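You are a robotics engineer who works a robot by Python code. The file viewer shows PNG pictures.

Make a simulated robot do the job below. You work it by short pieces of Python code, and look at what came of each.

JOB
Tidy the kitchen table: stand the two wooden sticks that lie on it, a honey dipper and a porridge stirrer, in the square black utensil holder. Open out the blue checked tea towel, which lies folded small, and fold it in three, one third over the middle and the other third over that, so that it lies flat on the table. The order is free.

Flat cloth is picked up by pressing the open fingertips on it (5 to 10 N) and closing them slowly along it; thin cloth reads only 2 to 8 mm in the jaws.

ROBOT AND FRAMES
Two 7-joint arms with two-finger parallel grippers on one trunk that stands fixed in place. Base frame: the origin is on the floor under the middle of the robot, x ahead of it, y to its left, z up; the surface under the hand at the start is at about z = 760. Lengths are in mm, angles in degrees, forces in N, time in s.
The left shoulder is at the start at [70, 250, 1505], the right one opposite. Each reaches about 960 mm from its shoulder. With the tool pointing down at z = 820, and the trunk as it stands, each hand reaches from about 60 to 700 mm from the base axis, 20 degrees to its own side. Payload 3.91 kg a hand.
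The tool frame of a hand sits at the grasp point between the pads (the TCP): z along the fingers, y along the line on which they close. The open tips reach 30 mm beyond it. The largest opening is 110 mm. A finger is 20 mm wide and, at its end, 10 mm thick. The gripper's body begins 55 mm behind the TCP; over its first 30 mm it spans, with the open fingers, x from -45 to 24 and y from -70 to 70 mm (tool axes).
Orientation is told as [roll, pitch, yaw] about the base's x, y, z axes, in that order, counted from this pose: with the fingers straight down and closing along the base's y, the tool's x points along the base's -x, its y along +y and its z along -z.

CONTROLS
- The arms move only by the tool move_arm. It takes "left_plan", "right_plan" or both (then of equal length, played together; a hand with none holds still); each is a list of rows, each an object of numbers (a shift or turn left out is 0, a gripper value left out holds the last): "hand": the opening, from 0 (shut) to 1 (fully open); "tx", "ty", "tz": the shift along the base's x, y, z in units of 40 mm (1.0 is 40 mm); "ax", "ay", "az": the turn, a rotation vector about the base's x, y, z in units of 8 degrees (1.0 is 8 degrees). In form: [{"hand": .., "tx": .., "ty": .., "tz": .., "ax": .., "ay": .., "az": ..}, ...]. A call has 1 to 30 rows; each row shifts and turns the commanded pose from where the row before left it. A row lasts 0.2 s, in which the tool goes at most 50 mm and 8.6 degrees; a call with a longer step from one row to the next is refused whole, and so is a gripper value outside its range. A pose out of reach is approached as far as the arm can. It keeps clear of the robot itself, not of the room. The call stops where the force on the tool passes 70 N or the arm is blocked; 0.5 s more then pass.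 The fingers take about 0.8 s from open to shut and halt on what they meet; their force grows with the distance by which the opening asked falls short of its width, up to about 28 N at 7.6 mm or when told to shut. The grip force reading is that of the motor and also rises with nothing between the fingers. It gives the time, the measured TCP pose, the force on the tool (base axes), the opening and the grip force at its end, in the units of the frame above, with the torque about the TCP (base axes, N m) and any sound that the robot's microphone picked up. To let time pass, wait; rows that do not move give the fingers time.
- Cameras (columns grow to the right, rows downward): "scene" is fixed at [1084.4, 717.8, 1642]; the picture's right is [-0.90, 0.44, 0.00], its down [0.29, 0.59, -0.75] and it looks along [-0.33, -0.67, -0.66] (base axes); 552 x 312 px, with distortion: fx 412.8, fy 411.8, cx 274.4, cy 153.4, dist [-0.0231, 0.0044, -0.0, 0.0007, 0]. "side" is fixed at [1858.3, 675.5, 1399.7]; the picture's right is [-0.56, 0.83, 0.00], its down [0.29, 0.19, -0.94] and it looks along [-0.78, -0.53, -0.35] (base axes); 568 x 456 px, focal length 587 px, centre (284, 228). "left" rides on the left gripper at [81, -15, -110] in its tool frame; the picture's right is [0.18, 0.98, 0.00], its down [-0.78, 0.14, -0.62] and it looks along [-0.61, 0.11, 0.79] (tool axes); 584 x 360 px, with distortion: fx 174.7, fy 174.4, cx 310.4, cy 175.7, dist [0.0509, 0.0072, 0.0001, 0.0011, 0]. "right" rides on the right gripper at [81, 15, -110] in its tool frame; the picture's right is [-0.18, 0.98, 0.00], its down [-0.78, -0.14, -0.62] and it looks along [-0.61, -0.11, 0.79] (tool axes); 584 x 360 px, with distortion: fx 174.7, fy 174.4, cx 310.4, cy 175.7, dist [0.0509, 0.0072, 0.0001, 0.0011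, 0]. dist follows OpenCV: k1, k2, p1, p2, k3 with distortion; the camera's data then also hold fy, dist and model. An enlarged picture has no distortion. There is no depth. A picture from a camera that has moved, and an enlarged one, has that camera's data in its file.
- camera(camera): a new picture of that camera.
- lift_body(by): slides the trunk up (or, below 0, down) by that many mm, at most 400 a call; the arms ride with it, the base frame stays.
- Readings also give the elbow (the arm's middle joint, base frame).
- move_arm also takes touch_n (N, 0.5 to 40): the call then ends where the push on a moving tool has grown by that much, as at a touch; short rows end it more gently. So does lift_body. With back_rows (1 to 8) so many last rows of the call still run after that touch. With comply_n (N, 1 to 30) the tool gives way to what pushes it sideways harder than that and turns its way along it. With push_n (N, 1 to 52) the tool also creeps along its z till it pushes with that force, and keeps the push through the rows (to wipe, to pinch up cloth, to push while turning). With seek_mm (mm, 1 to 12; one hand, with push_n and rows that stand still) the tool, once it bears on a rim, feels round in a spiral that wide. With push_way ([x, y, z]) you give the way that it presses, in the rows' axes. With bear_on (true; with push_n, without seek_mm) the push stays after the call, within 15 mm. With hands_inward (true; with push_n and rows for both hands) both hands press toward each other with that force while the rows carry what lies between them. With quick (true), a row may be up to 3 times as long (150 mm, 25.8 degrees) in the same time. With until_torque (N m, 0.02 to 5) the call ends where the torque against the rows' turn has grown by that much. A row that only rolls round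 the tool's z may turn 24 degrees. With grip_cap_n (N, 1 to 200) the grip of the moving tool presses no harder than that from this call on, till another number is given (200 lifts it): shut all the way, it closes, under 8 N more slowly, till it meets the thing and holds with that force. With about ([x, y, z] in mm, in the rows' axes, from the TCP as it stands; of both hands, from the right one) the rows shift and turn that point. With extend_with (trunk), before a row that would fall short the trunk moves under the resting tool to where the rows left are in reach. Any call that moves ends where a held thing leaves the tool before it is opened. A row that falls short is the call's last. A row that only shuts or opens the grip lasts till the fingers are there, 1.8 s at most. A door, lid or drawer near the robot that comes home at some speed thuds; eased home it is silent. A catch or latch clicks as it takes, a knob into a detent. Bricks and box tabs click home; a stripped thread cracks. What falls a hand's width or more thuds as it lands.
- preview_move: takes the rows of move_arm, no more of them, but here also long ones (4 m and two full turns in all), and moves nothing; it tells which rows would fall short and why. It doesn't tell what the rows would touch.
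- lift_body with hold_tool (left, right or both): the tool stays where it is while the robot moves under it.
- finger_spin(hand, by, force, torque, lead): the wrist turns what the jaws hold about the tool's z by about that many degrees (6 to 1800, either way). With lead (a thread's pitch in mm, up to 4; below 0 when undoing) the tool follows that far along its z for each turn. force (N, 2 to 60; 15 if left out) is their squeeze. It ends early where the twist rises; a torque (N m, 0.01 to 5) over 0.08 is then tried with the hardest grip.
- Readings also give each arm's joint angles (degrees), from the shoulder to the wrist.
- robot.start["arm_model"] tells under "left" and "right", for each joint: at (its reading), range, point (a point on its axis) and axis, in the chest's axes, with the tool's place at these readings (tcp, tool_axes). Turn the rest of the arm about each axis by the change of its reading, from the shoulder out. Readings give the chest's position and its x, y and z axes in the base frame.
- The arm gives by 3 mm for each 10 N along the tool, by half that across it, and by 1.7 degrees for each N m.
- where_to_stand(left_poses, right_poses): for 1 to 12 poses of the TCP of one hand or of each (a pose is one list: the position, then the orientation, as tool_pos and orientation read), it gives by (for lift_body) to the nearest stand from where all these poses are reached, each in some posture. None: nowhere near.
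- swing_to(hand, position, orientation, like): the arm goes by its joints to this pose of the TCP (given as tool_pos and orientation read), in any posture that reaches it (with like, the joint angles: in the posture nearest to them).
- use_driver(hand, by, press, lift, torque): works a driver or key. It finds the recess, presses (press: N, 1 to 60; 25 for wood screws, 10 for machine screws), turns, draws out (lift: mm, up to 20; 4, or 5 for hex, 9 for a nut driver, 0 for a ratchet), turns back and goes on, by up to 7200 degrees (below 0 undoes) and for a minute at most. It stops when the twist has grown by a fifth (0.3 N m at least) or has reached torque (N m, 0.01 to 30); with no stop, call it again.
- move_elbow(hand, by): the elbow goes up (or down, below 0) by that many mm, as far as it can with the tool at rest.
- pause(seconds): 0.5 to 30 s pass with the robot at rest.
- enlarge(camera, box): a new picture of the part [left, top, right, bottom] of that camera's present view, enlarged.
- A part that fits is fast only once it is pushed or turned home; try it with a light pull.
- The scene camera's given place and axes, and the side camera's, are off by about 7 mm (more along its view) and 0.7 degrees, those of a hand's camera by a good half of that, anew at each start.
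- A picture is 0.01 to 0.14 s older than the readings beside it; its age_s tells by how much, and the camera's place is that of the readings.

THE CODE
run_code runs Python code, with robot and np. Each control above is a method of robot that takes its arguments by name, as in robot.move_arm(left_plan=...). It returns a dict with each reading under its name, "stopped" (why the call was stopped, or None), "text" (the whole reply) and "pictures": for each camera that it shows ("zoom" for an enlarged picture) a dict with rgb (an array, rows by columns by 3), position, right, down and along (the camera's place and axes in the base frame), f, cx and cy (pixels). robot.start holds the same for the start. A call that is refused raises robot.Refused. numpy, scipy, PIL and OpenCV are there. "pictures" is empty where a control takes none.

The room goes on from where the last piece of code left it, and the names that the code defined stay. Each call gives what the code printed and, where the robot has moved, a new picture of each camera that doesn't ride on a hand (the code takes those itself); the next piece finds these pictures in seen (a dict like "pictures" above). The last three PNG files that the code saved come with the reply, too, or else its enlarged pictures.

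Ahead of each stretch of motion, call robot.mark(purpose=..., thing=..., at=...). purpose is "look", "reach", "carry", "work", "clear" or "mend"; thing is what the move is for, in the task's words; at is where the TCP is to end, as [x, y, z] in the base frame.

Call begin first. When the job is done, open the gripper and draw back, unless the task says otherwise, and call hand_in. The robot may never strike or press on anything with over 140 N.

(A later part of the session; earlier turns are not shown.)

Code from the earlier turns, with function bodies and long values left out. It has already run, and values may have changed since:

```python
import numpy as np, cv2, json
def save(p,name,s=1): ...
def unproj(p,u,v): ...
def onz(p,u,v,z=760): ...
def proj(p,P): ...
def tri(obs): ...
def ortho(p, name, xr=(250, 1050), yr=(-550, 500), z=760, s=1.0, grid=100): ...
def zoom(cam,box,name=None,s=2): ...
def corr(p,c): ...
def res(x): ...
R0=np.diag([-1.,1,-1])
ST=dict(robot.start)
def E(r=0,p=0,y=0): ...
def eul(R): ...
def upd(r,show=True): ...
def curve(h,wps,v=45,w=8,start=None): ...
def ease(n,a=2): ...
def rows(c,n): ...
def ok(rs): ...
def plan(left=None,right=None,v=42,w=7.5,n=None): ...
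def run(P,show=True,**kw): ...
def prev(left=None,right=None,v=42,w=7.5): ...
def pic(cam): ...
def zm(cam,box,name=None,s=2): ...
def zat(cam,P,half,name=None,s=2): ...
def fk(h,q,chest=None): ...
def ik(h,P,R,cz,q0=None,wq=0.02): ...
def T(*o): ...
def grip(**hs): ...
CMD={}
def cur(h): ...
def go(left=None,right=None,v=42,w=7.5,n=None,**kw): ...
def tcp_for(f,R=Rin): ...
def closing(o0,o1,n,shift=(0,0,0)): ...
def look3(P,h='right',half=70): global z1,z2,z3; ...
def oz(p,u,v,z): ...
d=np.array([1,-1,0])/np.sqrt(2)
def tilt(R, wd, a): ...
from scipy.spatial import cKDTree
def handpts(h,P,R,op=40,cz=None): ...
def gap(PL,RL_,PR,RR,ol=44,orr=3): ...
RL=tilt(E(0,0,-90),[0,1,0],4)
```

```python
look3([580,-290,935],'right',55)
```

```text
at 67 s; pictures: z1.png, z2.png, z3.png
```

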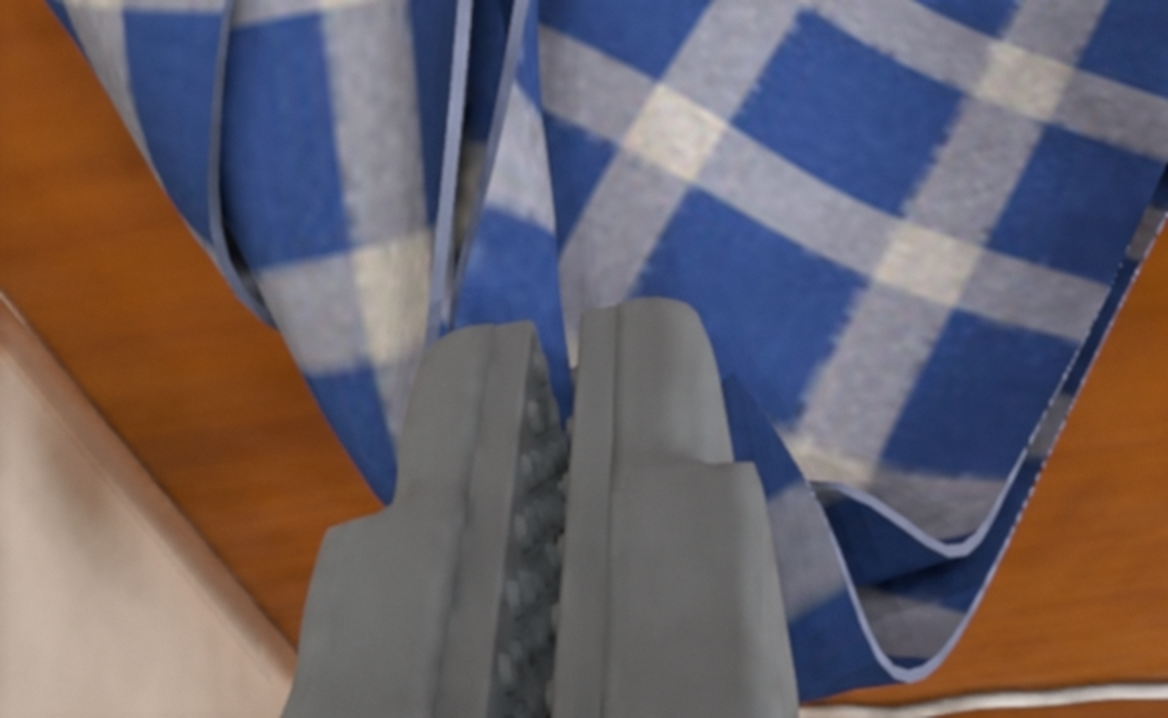

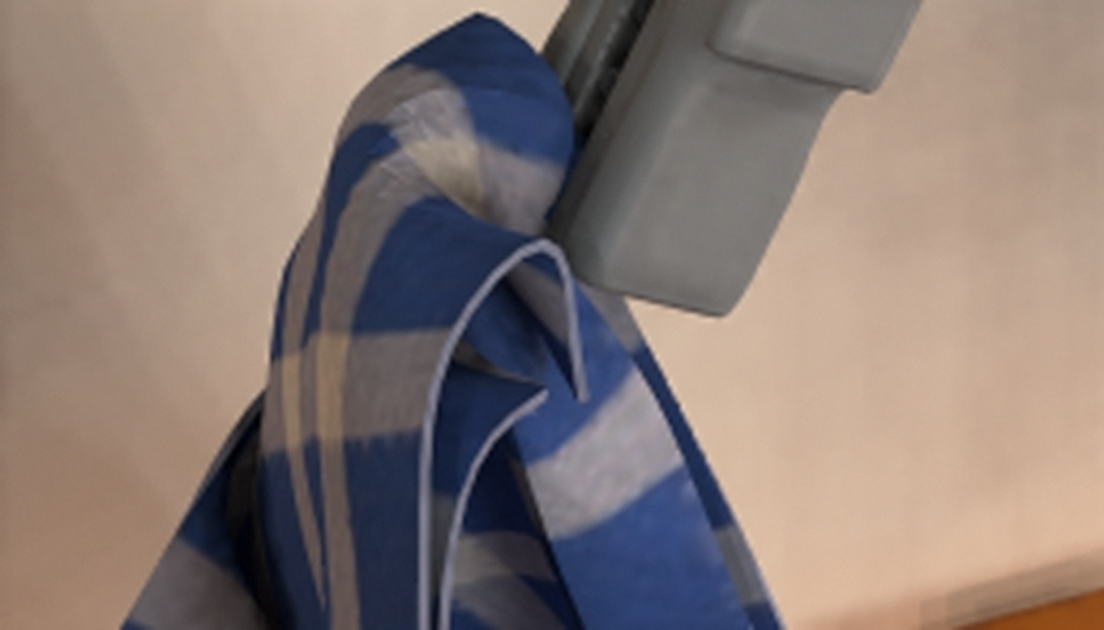

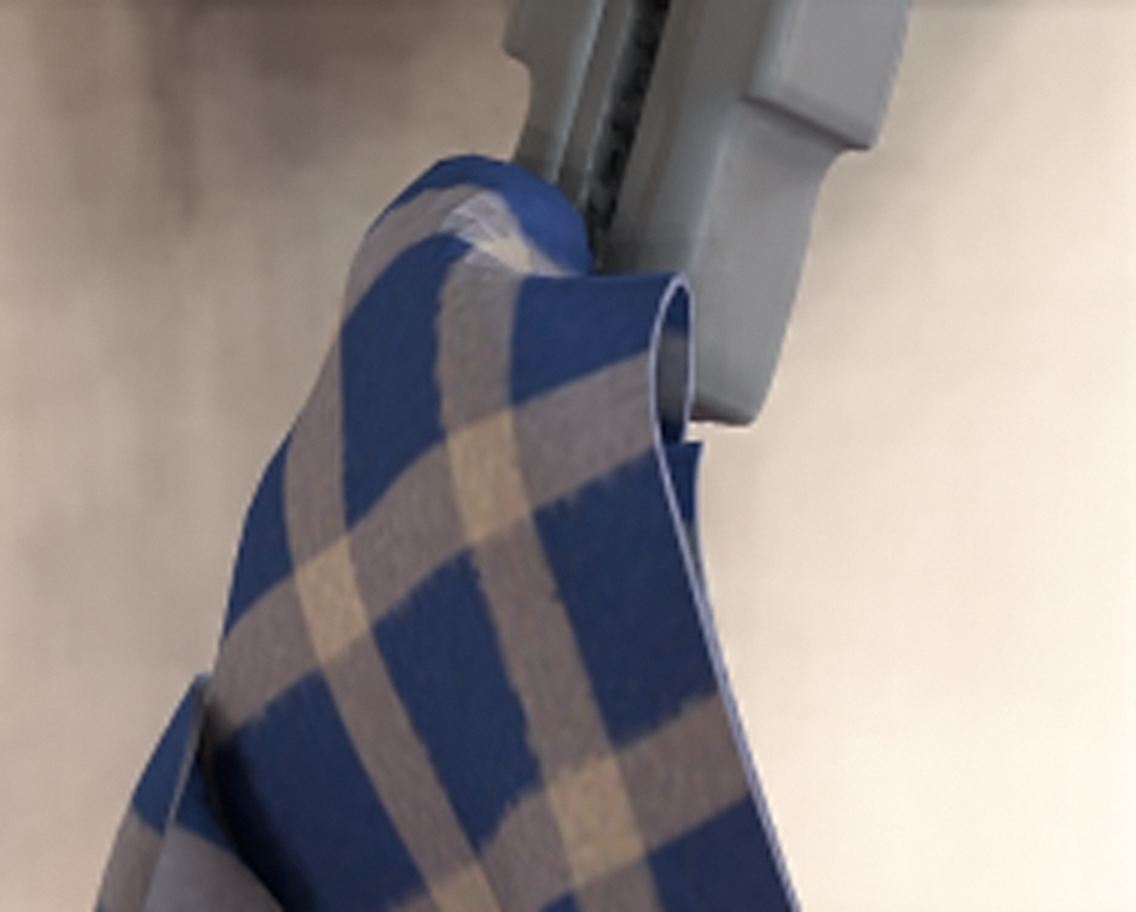

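```python
z1=zat('left',[435,-190,765],70)
print('corner',oz(z1,317,165,762),'left edge',oz(z1,440,222,762),oz(z1,720,245,761),oz(z1,1000,237,761),'near',oz(z1,287,290,761))
print(gap([435,-191,792],E(0,0,-90),[562,-291,970],E(0,-27.6,0)))
```

```text
corner [ 401.8 -172.2  762. ] left edge [ 415.6 -176.6  762. ] [ 447.3 -174.2  761. ] [ 478.3 -167.4  761. ] near [ 398.8 -189.2  761. ]
15.2
at 67 s; pictures: 179_zoom.png
```

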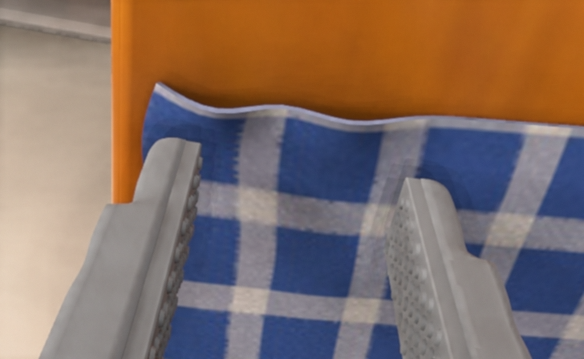

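```python
print(ST['t'],ST['left_tool_pos'],ST['right_tool_pos'])
RL=tilt(E(0,0,-90),[0,1,0],1.5)
robot.mark(purpose='work',thing='tea towel, pinch the bottom corner',at=[442,-192,791])
go(left=[([436,-192,796],RL)],v=6)
go(left=[([436,-192,786],RL)],v=2,touch_n=3)
run({'left_plan':[dict()]+closing(44,14,6,(7,0,0))},push_n=4); CMD.pop('left',None)
look3([440,-192,770],'left',60)
```

```text
66.2 [435.4, -188.1, 802.8] [562.3, -290.8, 970.1]
t 67.5 stopped: None
  left [436.8, -191.0, 798.4] [0.0, -1.5, -89.6] F [-0.2, -0.2, 0.4] open 44.4 gf 0.0 elb [283.2, 152.6, 1018.8]
  right [562.5, -290.7, 970.1] [0.1, -27.6, 0.3] F [-1.6, 0.2, -0.2] open 2.5 gf 27.9 elb [151.2, -386.1, 976.6]
   ["left joints allow a turn about the tool's z of: [170.0, 0.0]"]
t 69.1 stopped: stopped in row 6 (left hand): the force on the tool changed by as much as was asked; the commanded pose now lies on the row's line, as far along as the tool got
  left [437.7, -191.0, 792.3] [0.0, -1.5, -89.7] F [0.2, -0.1, -0.3] open 44.4 gf 0.1 elb [281.0, 151.3, 1020.8]
  right [562.3, -290.8, 970.1] [0.1, -27.6, 0.3] F [0.3, 0.5, -1.2] open 2.5 gf 27.8 elb [151.2, -386.1, 976.6]
   ["left joints allow a turn about the tool's z of: [170.0, 0.0]", "stopped in row 6 (left hand): the force on the tool changed by as much as was asked; the commanded pose now lies on the row's line, as far along as the tool got"]
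t 70.7 stopped: None
  left [444.8, -190.7, 791.9] [-0.1, -1.4, -89.7] F [-1.3, 0.5, 4.3] open 13.6 gf 0.4 elb [288.2, 147.2, 1023.4]
  right [562.2, -290.7, 970.1] [0.1, -27.6, 0.3] F [0.2, 0.8, 0.5] open 2.5 gf 28.1 elb [151.2, -386.1, 976.6]
   ["left joints allow a turn about the tool's z of: [170.0, 0.0]"]
at 71 s; pictures: scene, side, z1.png, z2.png, z3.png
```

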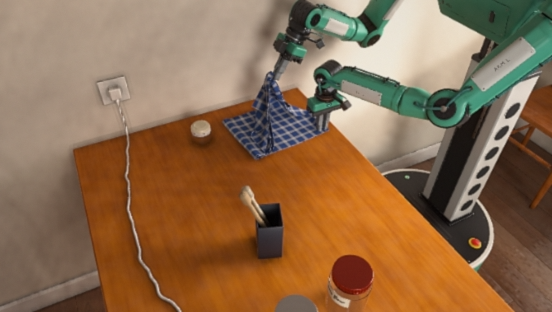

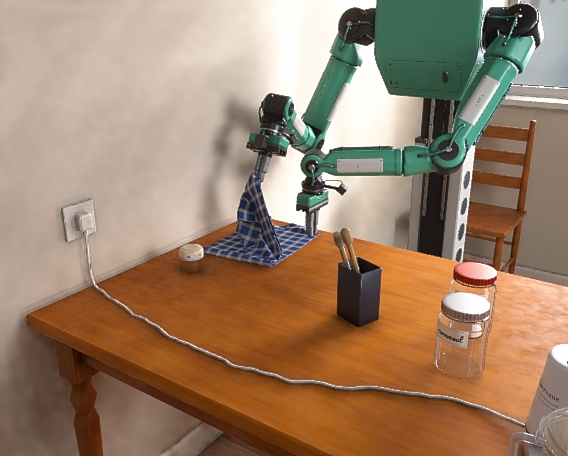

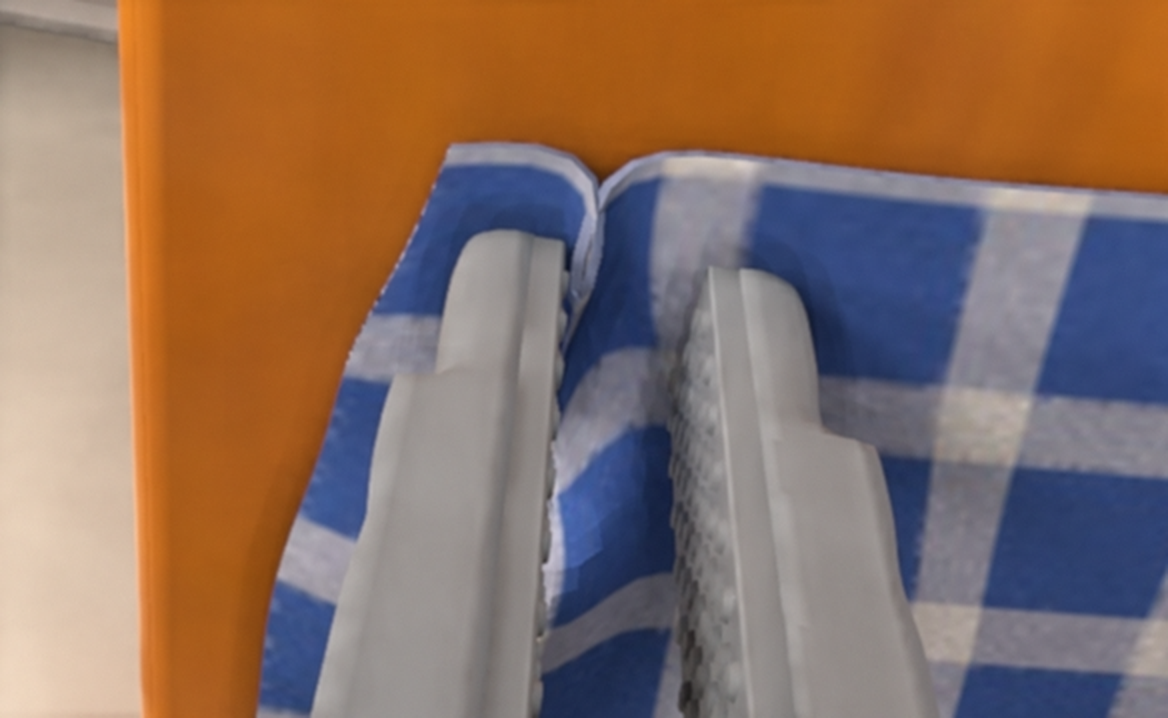

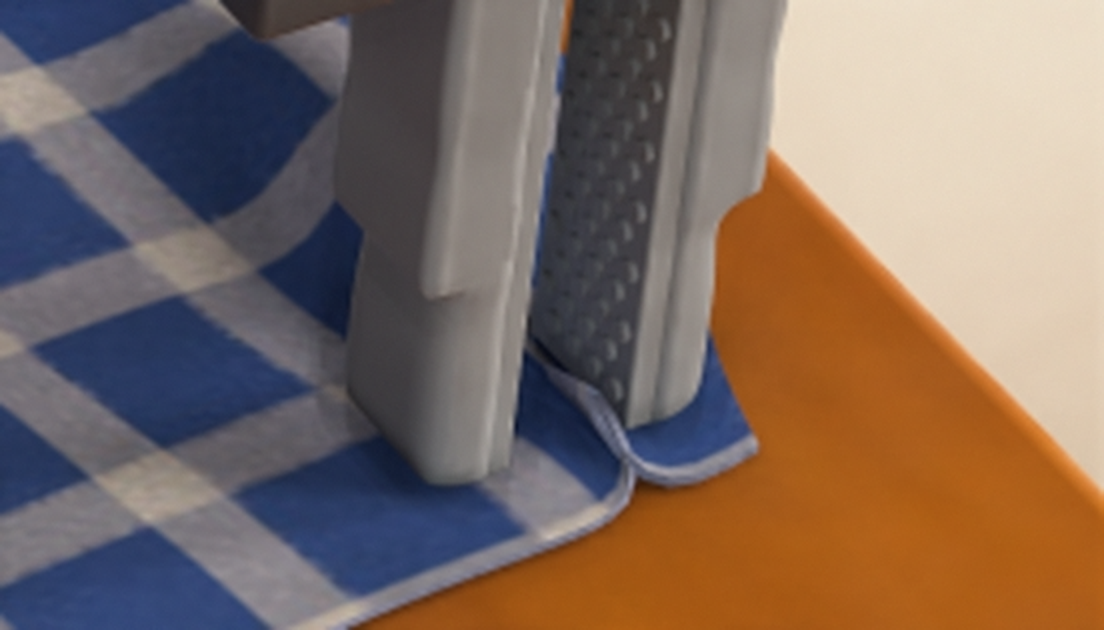

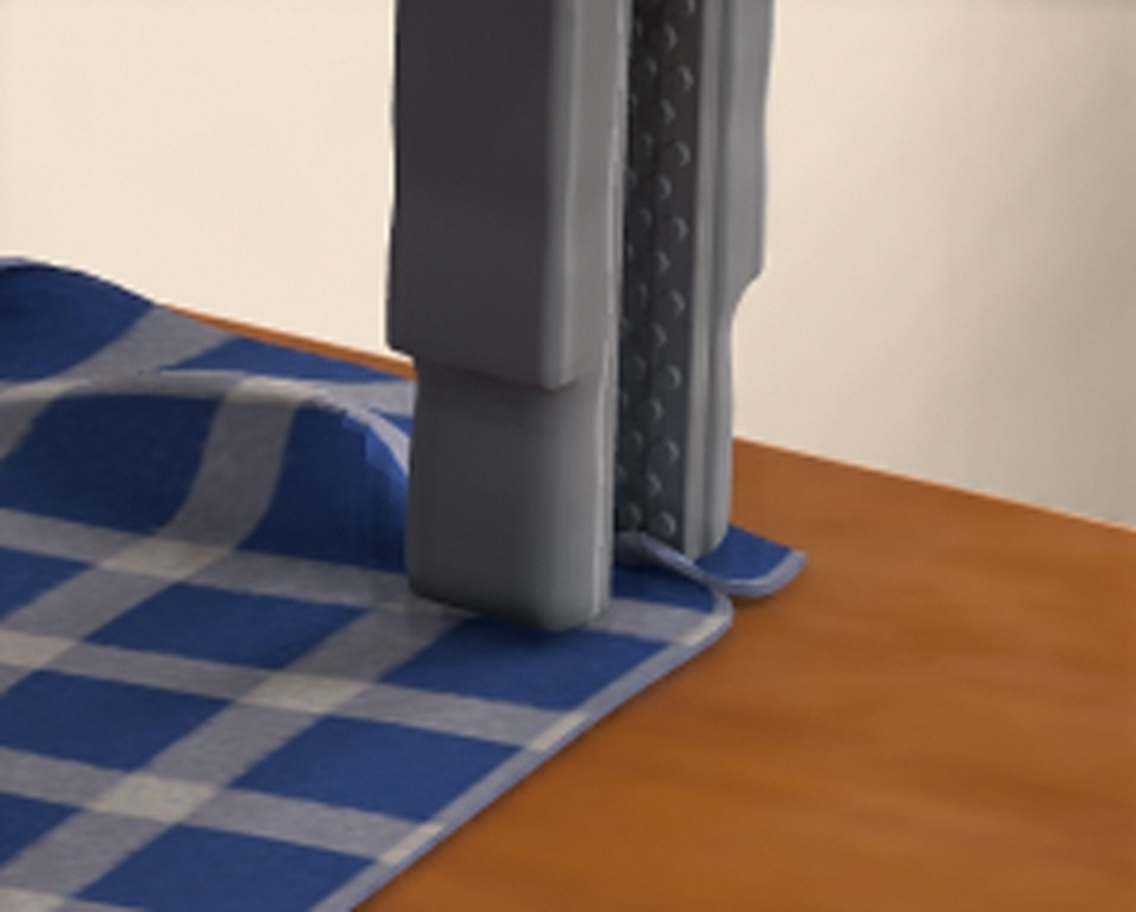

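```python
run({'left_plan':closing(14,0,3,(-2,0,0))+[dict()]},push_n=4); CMD.pop('left',None)
z1=zat('left',[443,-192,770],50,'z1.png')
if ST['left_opening']>0.8:
    robot.mark(purpose='work',thing='tea towel, open out',at=[445,-160,840])
    go(left=[([445,-170,835],tilt(E(0,0,-90),[0,1,0],8))],v=20,w=4)
z2=zat('scene',[443,-180,800],70,'z2.png'); z3=zat('side',[443,-180,800],70,'z3.png')
```

```text
t 72.0 stopped: None
  left [444.3, -190.3, 792.0] [0.3, -1.3, -89.8] F [0.6, -0.2, 3.0] open 1.8 gf 27.7 elb [286.5, 146.8, 1021.7]
  right [562.3, -290.7, 970.0] [0.1, -27.6, 0.3] F [0.2, 0.1, -0.7] open 2.5 gf 27.7 elb [151.2, -386.1, 976.6]
   ["left joints allow a turn about the tool's z of: [170.0, 0.0]"]
t 73.6 stopped: None
  left [443.9, -170.9, 834.5] [-0.3, -7.7, -89.8] F [0.8, 0.0, -0.2] open 1.8 gf 27.7 elb [281.6, 193.7, 1010.5]
  right [562.3, -290.7, 970.1] [0.1, -27.6, 0.3] F [-0.6, 0.1, 0.6] open 2.5 gf 28.1 elb [151.2, -386.1, 976.6]
   ["left joints allow a turn about the tool's z of: [170.0, -40.0]"]
at 74 s; pictures: scene, side, z1.png, z2.png, z3.png
```

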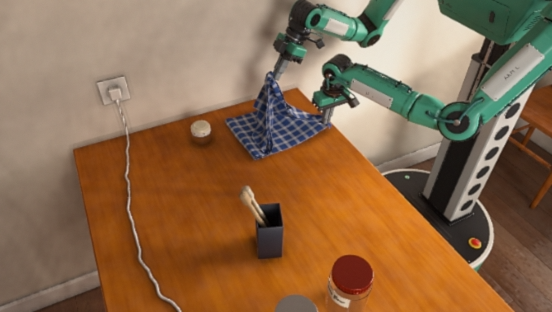

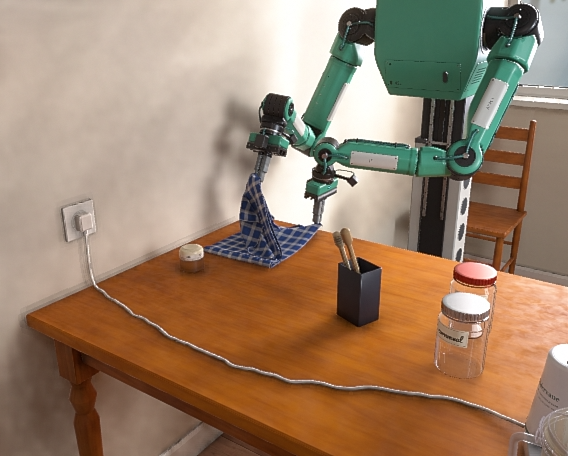

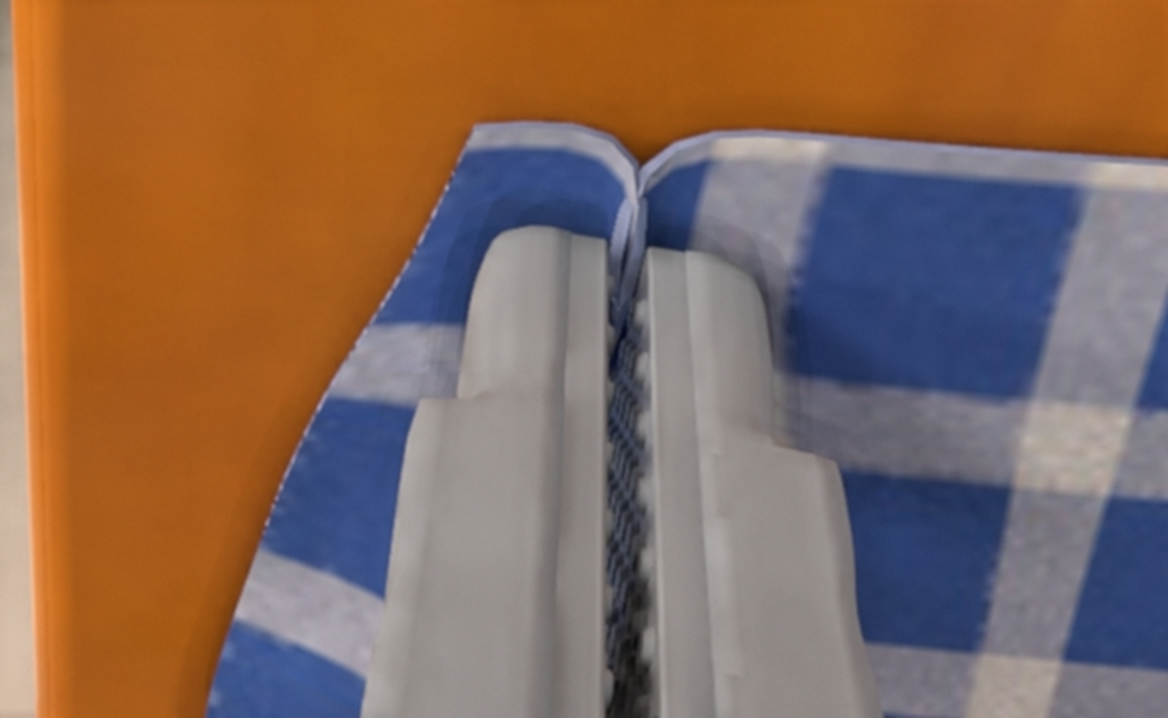

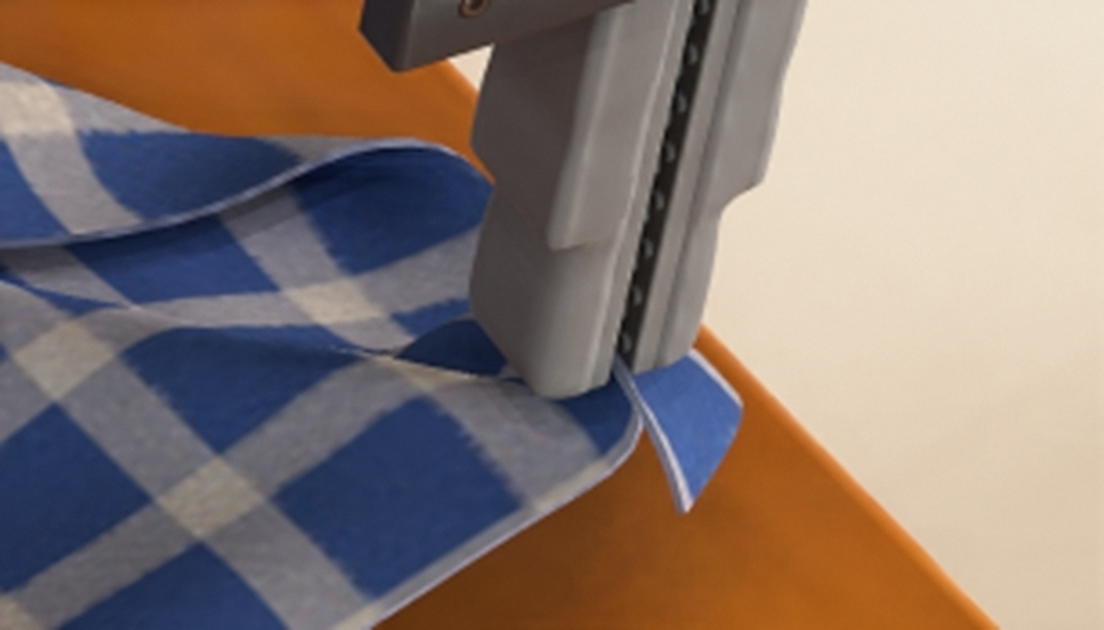

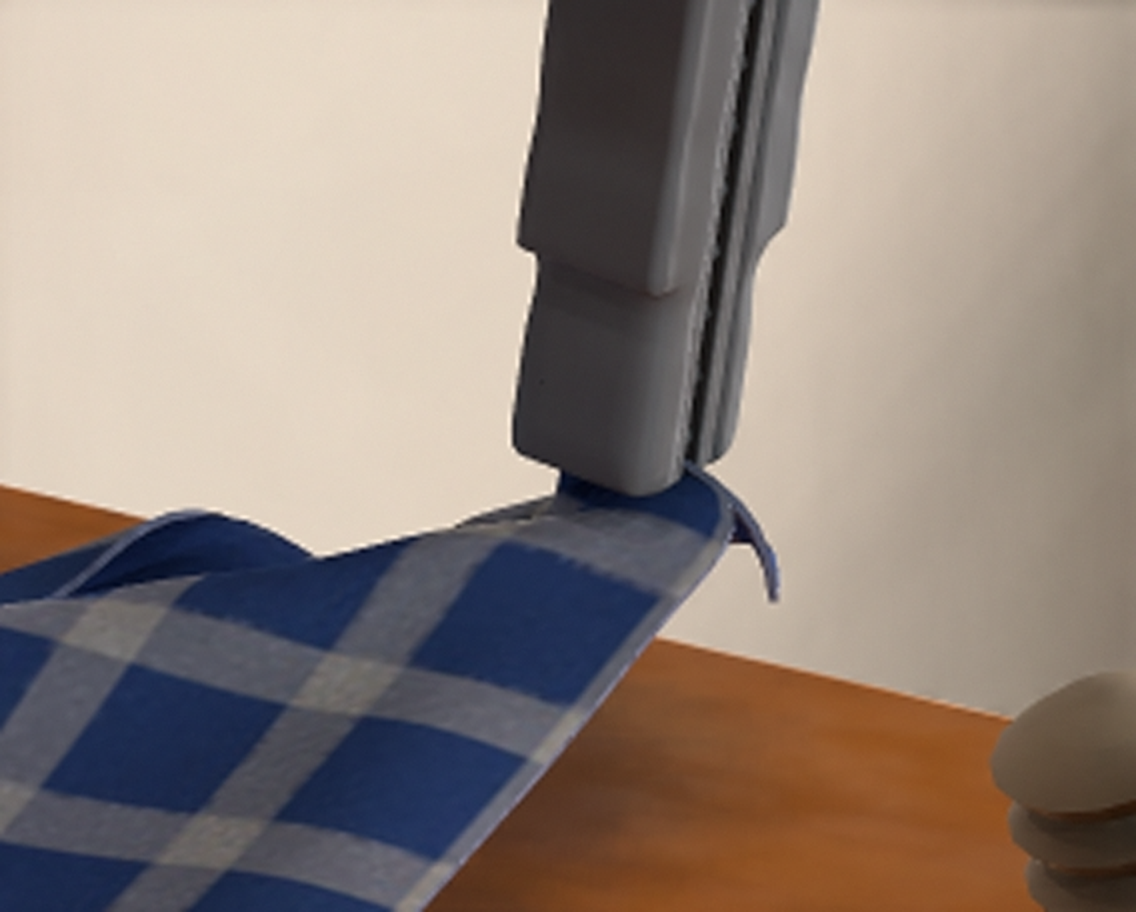

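```python
def sim(h,wps,cz=None,q=None,start=None,n=10,show=True):
    cz=cz or ST['chest position'][2]; q=np.array(ST[h+'_joint angles'] if q is None else q,float); c=curve(h,wps,start=start); out=[]
    for t in np.linspace(0,c['S'],n)[1:]:
        p,R,_=c['f'](t); q,e,el=ik(h,p,R,cz,q); out.append((p.round(),q,e,el))
        if show: print('  ',h[0],p.round(),q,e,el)
    return out
def about_y(R,a): return E(0,a,0)*R
RLh=about_y(tilt(E(0,0,-90),[0,1,0],25),-55)
print(RLh.apply([0,0,-1]))
wl=[([460,-60,1000],about_y(tilt(E(0,0,-90),[0,1,0],20),-15)),([490,-30,1200],about_y(tilt(E(0,0,-90),[0,1,0],25),-40)),([500,-50,1330],RLh)]
wr=[([530,-240,960],E(0,-40,5)),([480,-170,950],E(0,-55,12)),([470,-130,945],E(0,-62,15))]
a=sim('left',wl); b=sim('right',wr)
cl,cr=curve('left',wl),curve('right',wr)
for s in np.linspace(0,1,9):
    pl_,Rl_,_=cl['f'](s*cl['S']); pr_,Rr_,_=cr['f'](s*cr['S'])
    print(round(np.linalg.norm(pl_+Rl_.apply([0,0,-30])-pr_-Rr_.apply([10,0,-28]))),gap(pl_,Rl_,pr_,Rr_,2))
prev(left=wl,right=wr)
```

```text
[ 0.74240388 -0.42261826 -0.51983679]
   l [ 448. -127.  881.] [ 31.   2. -64.  91.  31. -89. -24.] 0.0 [ 284.  246. 1005.]
   l [453. -91. 930.] [ 31.   8. -61. 102.  32. -91. -23.] 0.0 [ 284.  288. 1007.]
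   l [458. -66. 982.] [ 32.  12. -59. 111.  32. -92. -23.] 0.0 [ 290.  315. 1016.]
   l [ 465.  -51. 1036.] [ 35.  14. -57. 118.  32. -94. -23.] 0.0 [ 304.  328. 1029.]
   l [ 474.  -40. 1094.] [ 39.  15. -55. 123.  31. -96. -23.] 0.0 [ 324.  336. 1047.]
   l [ 484.  -32. 1154.] [ 44.  15. -53. 127.  30. -97. -24.] 0.0 [ 349.  337. 1070.]
   l [ 491.  -30. 1213.] [  49.   14.  -52.  129.   30. -100.  -25.] 0.0 [ 376.  330. 1098.]
   l [ 496.  -37. 1271.] [  56.   11.  -51.  130.   29. -102.  -25.] 0.0 [ 404.  312. 1132.]
   l [ 500.  -50. 1330.] [  63.    8.  -50.  128.   27. -104.  -26.] 0.0 [ 431.  291. 1175.]
   r [ 552. -275.  966.] [  7.  20. -10. 116.  14. -87.  16.] 0.0 [ 133. -385.  972.]
   r [ 542. -259.  963.] [  3.  20. -11. 119.  12. -83.  16.] 0.0 [ 113. -380.  967.]
   r [ 532. -242.  960.] [  0.  19. -12. 121.  10. -78.  16.] 0.0 [  92. -376.  964.]
   r [ 519. -226.  958.] [ -3.  18. -14. 123.   7. -73.  16.] 0.0 [  70. -371.  962.]
   r [ 505. -209.  955.] [ -6.  18. -15. 124.   4. -67.  16.] 0.0 [  47. -367.  961.]
   r [ 492. -192.  953.] [-10.  17. -17. 126.   1. -61.  16.] 0.0 [  25. -362.  962.]
   r [ 481. -173.  950.] [-12.  16. -18. 126.  -2. -56.  16.] 0.0 [   6. -355.  963.]
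   r [ 475. -152.  948.] [-14.  15. -20. 125.  -5. -50.  16.] 0.0 [  -8. -345.  962.]
   r [ 470. -130.  945.] [-16.  13. -22. 124.  -9. -44.  16.] 0.0 [ -19. -333.  962.]
230 37.4
209 66.5
195 75.9
187 86.8
193 87.6
223 118.5
268 178.4
320 216.1
379 262.1
15 every row is in reach
at 74 s; pictures: scene, side
```

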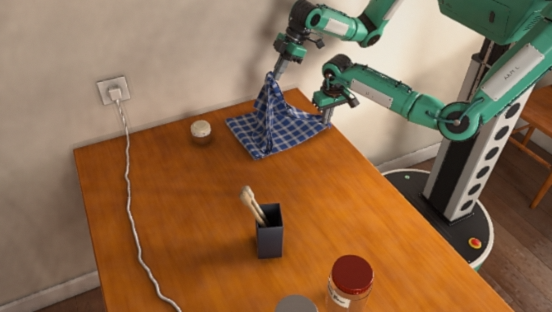

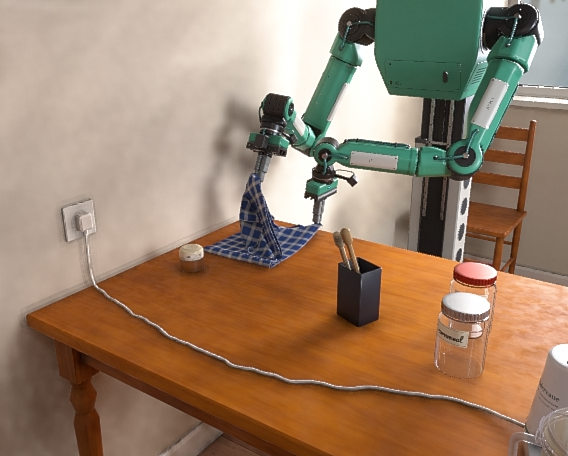

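```python
RLh=about_y(tilt(E(0,0,-90),[0,1,0],25),-68)
wl=[([462,-60,1000],about_y(tilt(E(0,0,-90),[0,1,0],20),-18)),([500,-30,1200],about_y(tilt(E(0,0,-90),[0,1,0],25),-48)),([515,-55,1320],RLh)]
wr=[([530,-240,960],E(0,-40,5)),([490,-170,950],E(0,-55,12)),([480,-130,945],E(0,-62,15))]
robot.mark(purpose='work',thing='tea towel, open out',at=[515,-55,1480])
go(left=wl,right=wr,v=36)
if ST['left_opening']>0.8: upd(robot.lift_body(by=160)); CMD.clear()
z3=zm('side',[200,0,480,290],'z3.png'); z2=zm('scene',[200,0,450,190],'z2.png'); p2=pic('right'); save(p2,'r.png',2)
```

```text
t 77.5 stopped: None
  left [513.1, -54.3, 1319.6] [69.4, -9.3, -113.7] F [0.0, 0.7, 0.1] open 1.8 gf 27.9 elb [416.0, 305.6, 1152.2]
  right [482.3, -129.9, 946.4] [-0.5, -61.6, 15.9] F [0.4, 0.0, 0.9] open 2.5 gf 28.1 elb [-5.1, -339.1, 959.7]
   ["left joints allow a turn about the tool's z of: [270.0, -80.0]", "right joints allow a turn about the tool's z of: [60.0, -300.0]"]
t 80.0 stopped: None
  left [514.2, -55.2, 1477.2] [69.3, -9.3, -113.6] F [-0.1, -1.2, -0.7] open 1.8 gf 27.7 elb [415.4, 306.1, 1311.3]
  right [481.9, -130.9, 1105.2] [-0.4, -61.7, 15.9] F [-0.6, 0.3, -0.5] open 2.5 gf 27.6 elb [-7.7, -338.4, 1123.2]
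at 81 s; pictures: scene, side, z3.png, z2.png, r.png
```

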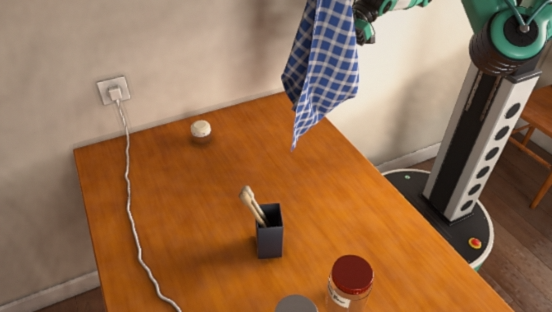

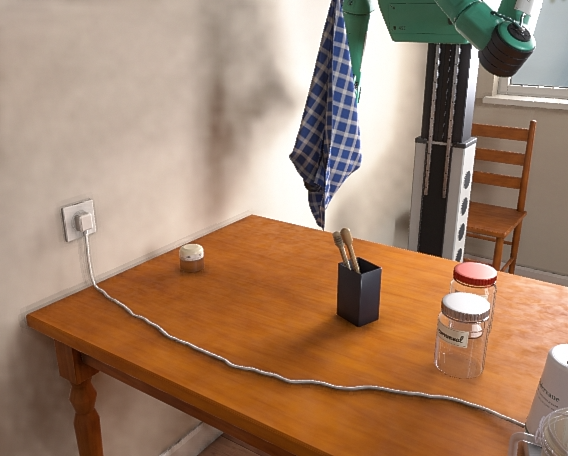

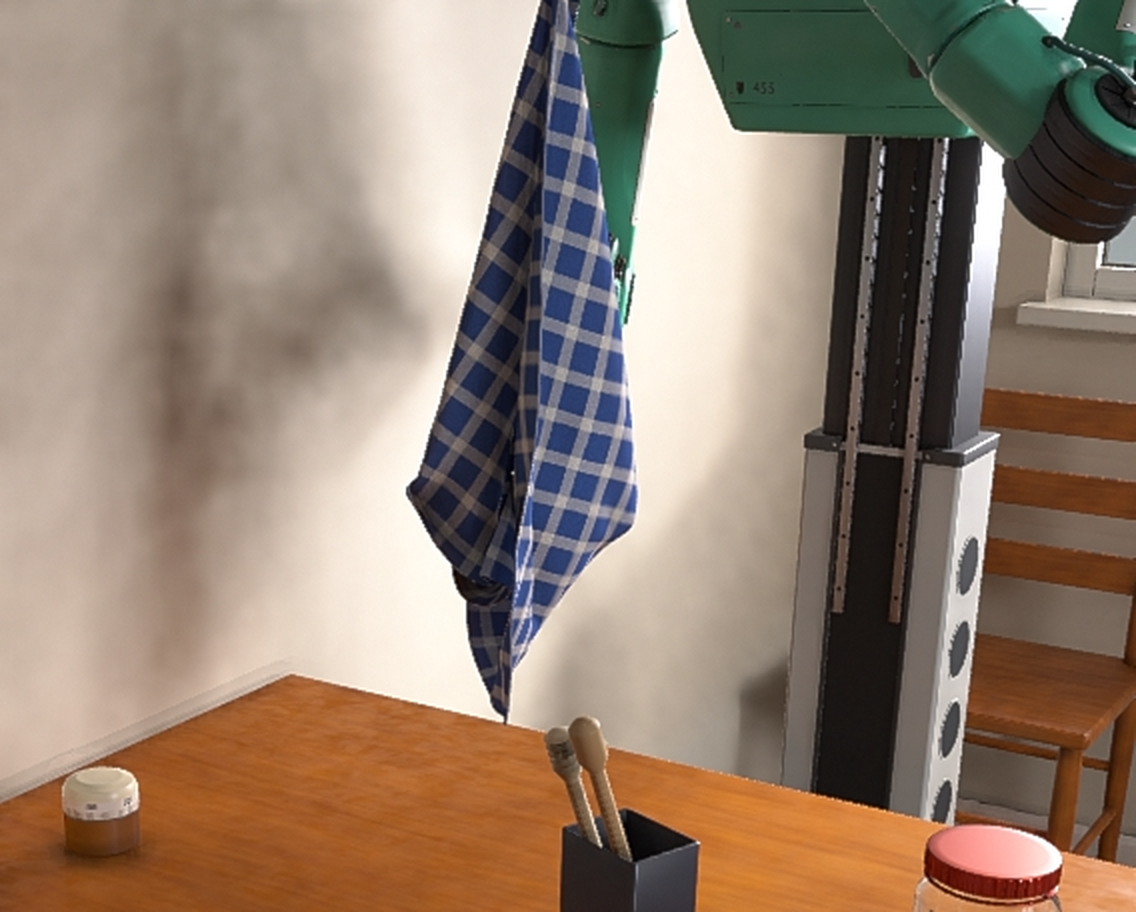

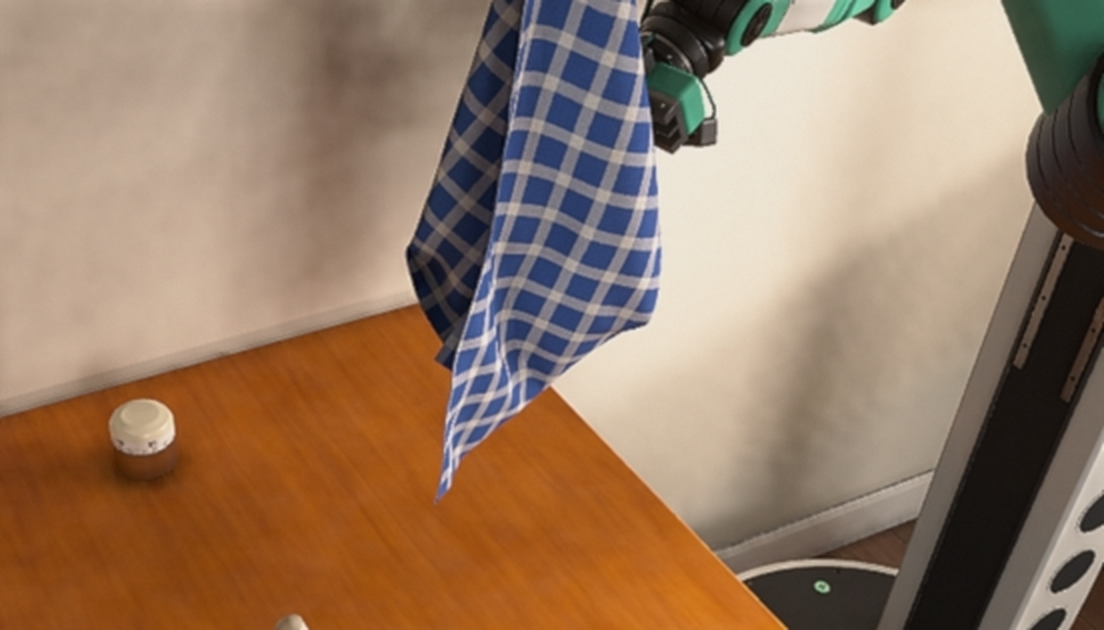

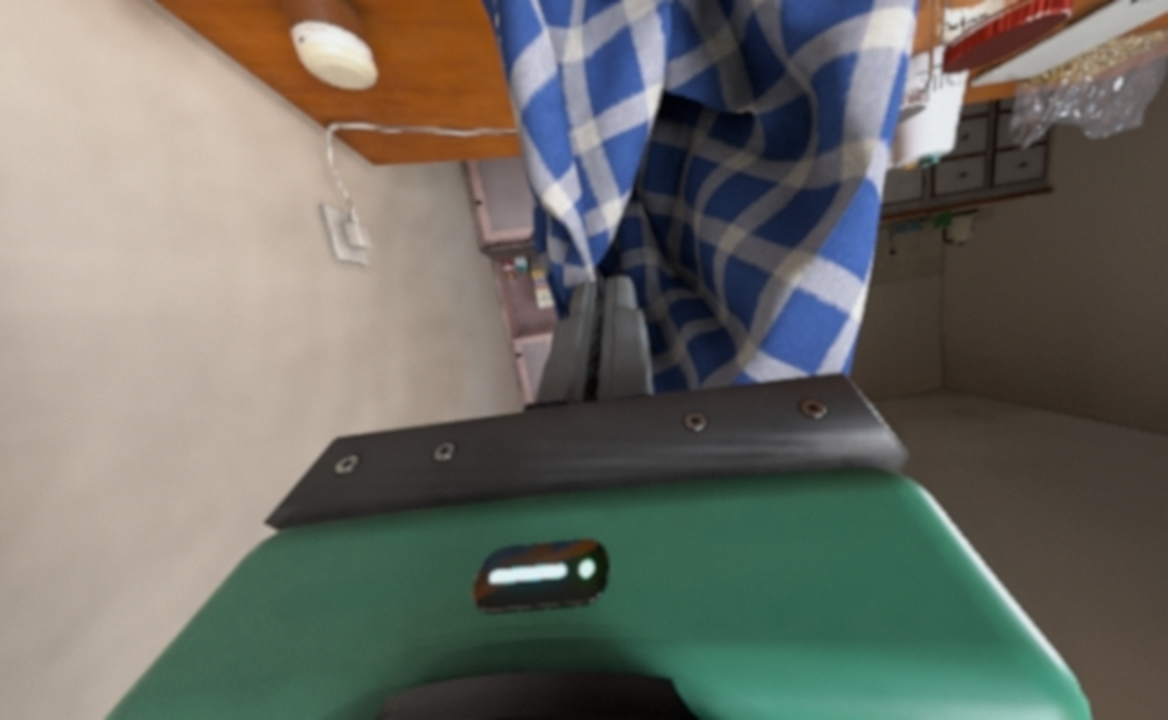

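```python
robot.mark(purpose='mend',thing='tea towel, shed the extra corner',at=[440,-150,1085])
grip(right=0.45)
go(right=[([440,-150,1085],E(0,-66,16))],v=25)
z3=zm('side',[200,0,480,290],'z3.png'); z2=zm('scene',[200,0,450,190],'z2.png'); p2=pic('right'); save(p2,'r.png',2)
```

```text
t 81.3 stopped: None
  left [512.5, -56.2, 1477.1] [69.3, -9.3, -113.7] F [-0.4, -0.3, -1.5] open 1.8 gf 28.1 elb [416.2, 305.1, 1313.0]
  right [482.2, -131.0, 1105.5] [-0.4, -61.5, 15.8] F [0.0, -0.2, -0.2] open 49.9 gf 0.1 elb [-4.5, -335.9, 1117.9]
   ["right joints allow a turn about the tool's z of: [60.0, -300.0]"]
t 82.7 stopped: None
  left [512.6, -56.6, 1477.1] [69.3, -9.3, -113.7] F [0.3, -0.1, -0.6] open 1.8 gf 27.9 elb [417.8, 306.5, 1313.3]
  right [438.1, -149.0, 1083.1] [0.0, -66.1, 15.9] F [0.0, 0.6, 0.2] open 49.9 gf 0.1 elb [-69.3, -348.4, 1143.2]
   ["right joints allow a turn about the tool's z of: [80.0, -300.0]"]
at 84 s; pictures: scene, side, z3.png, z2.png, r.png
```

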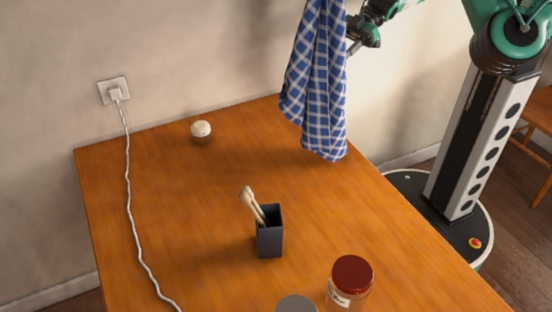

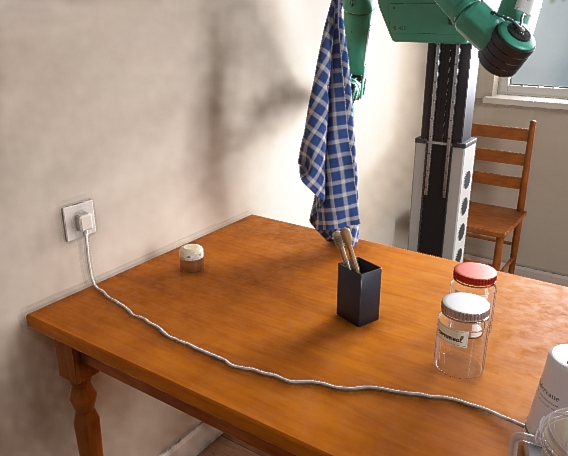

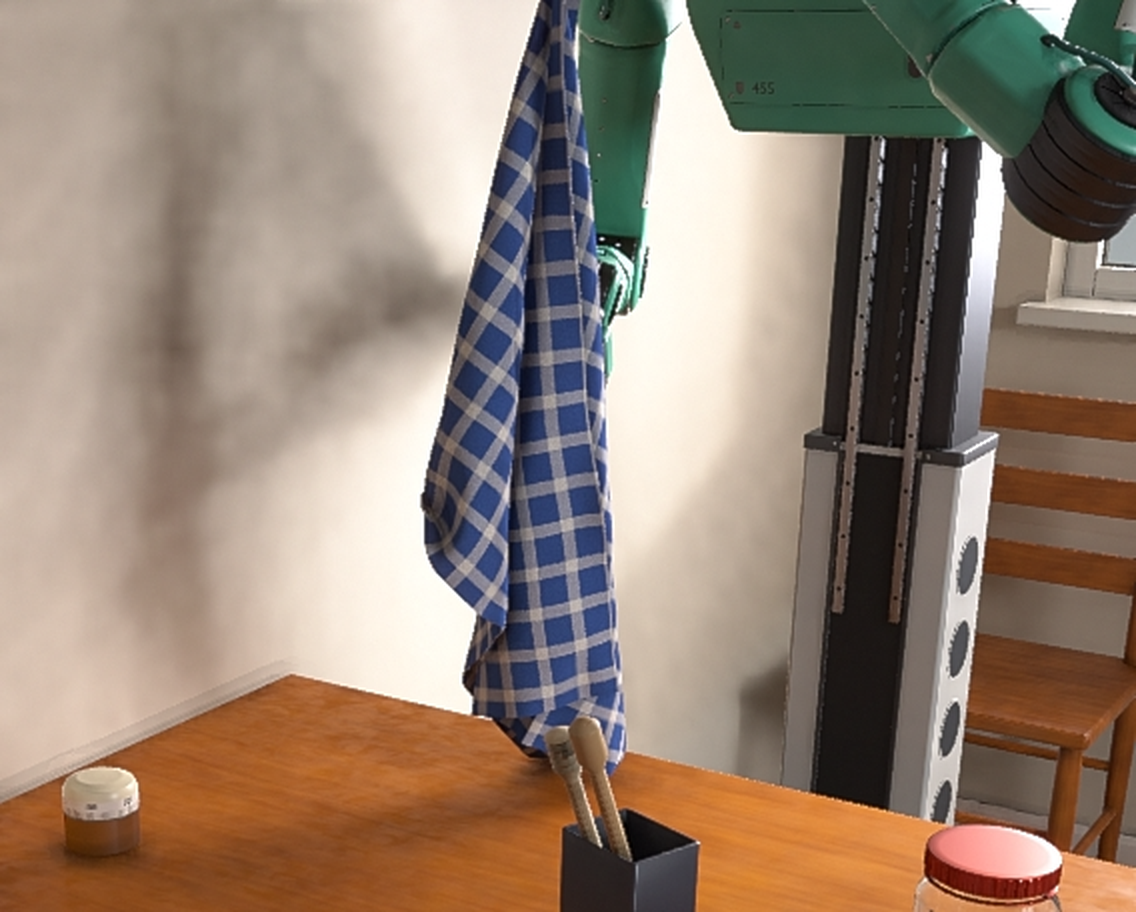

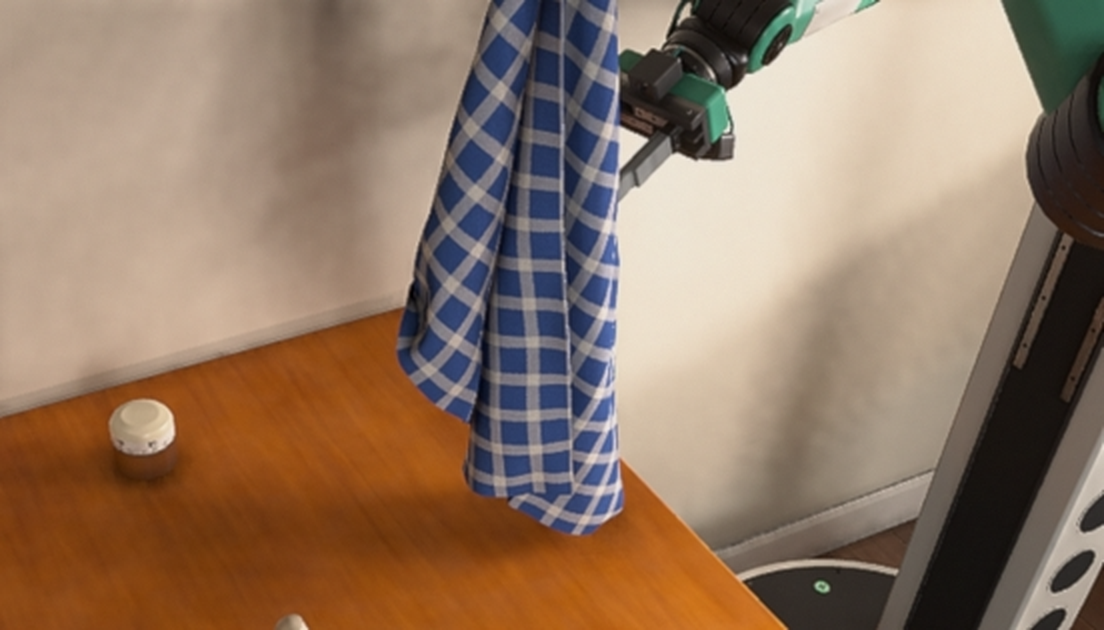

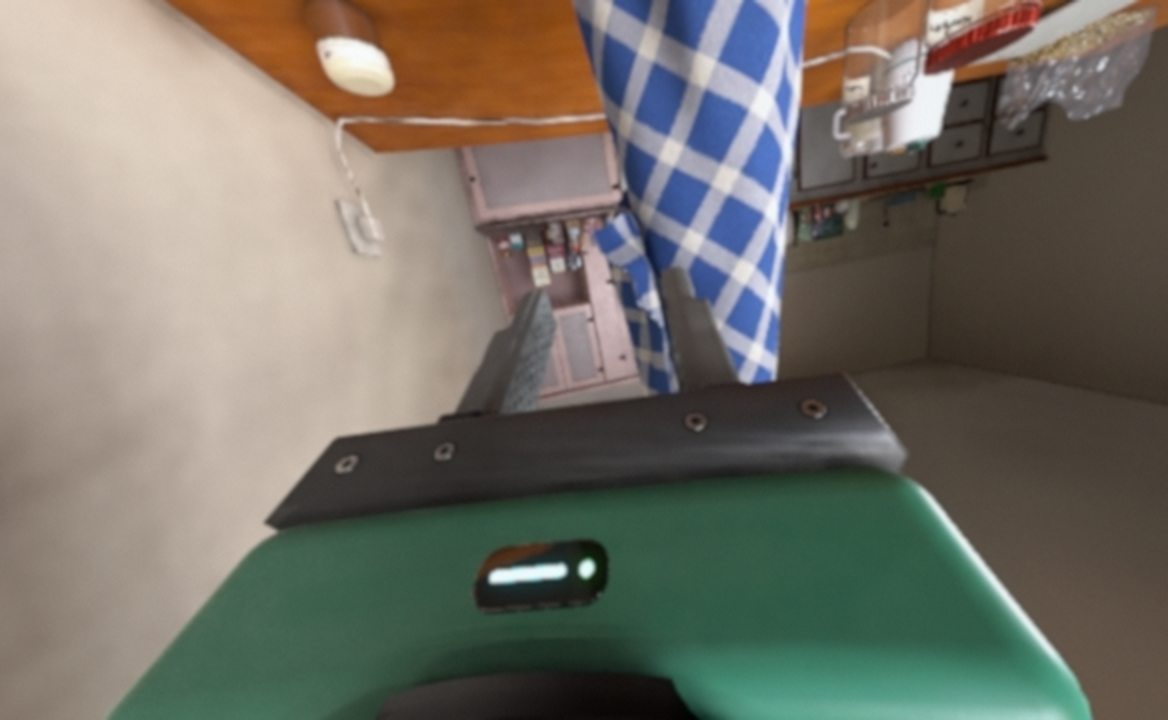

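```python
X,e=T((p2,595,235),(z3,422,497),(z2,412,290)); print(X,e)
print('L4',T((z3,615,697),(z2,572,492)))
look3(X+[0,0,15],'right',110)
```

```text
[ 640.72774232 -119.19263024 1034.32004134] [array([-1. ,  3.6]), array([3.8, 6.8]), array([-1.1, -3.5])]
L4 (array([544.9761014 ,   6.66932189, 869.77609949]), [array([1. , 0.9]), array([-0.6, -1. ])])
at 88 s; pictures: z1.png, z2.png, z3.png
```

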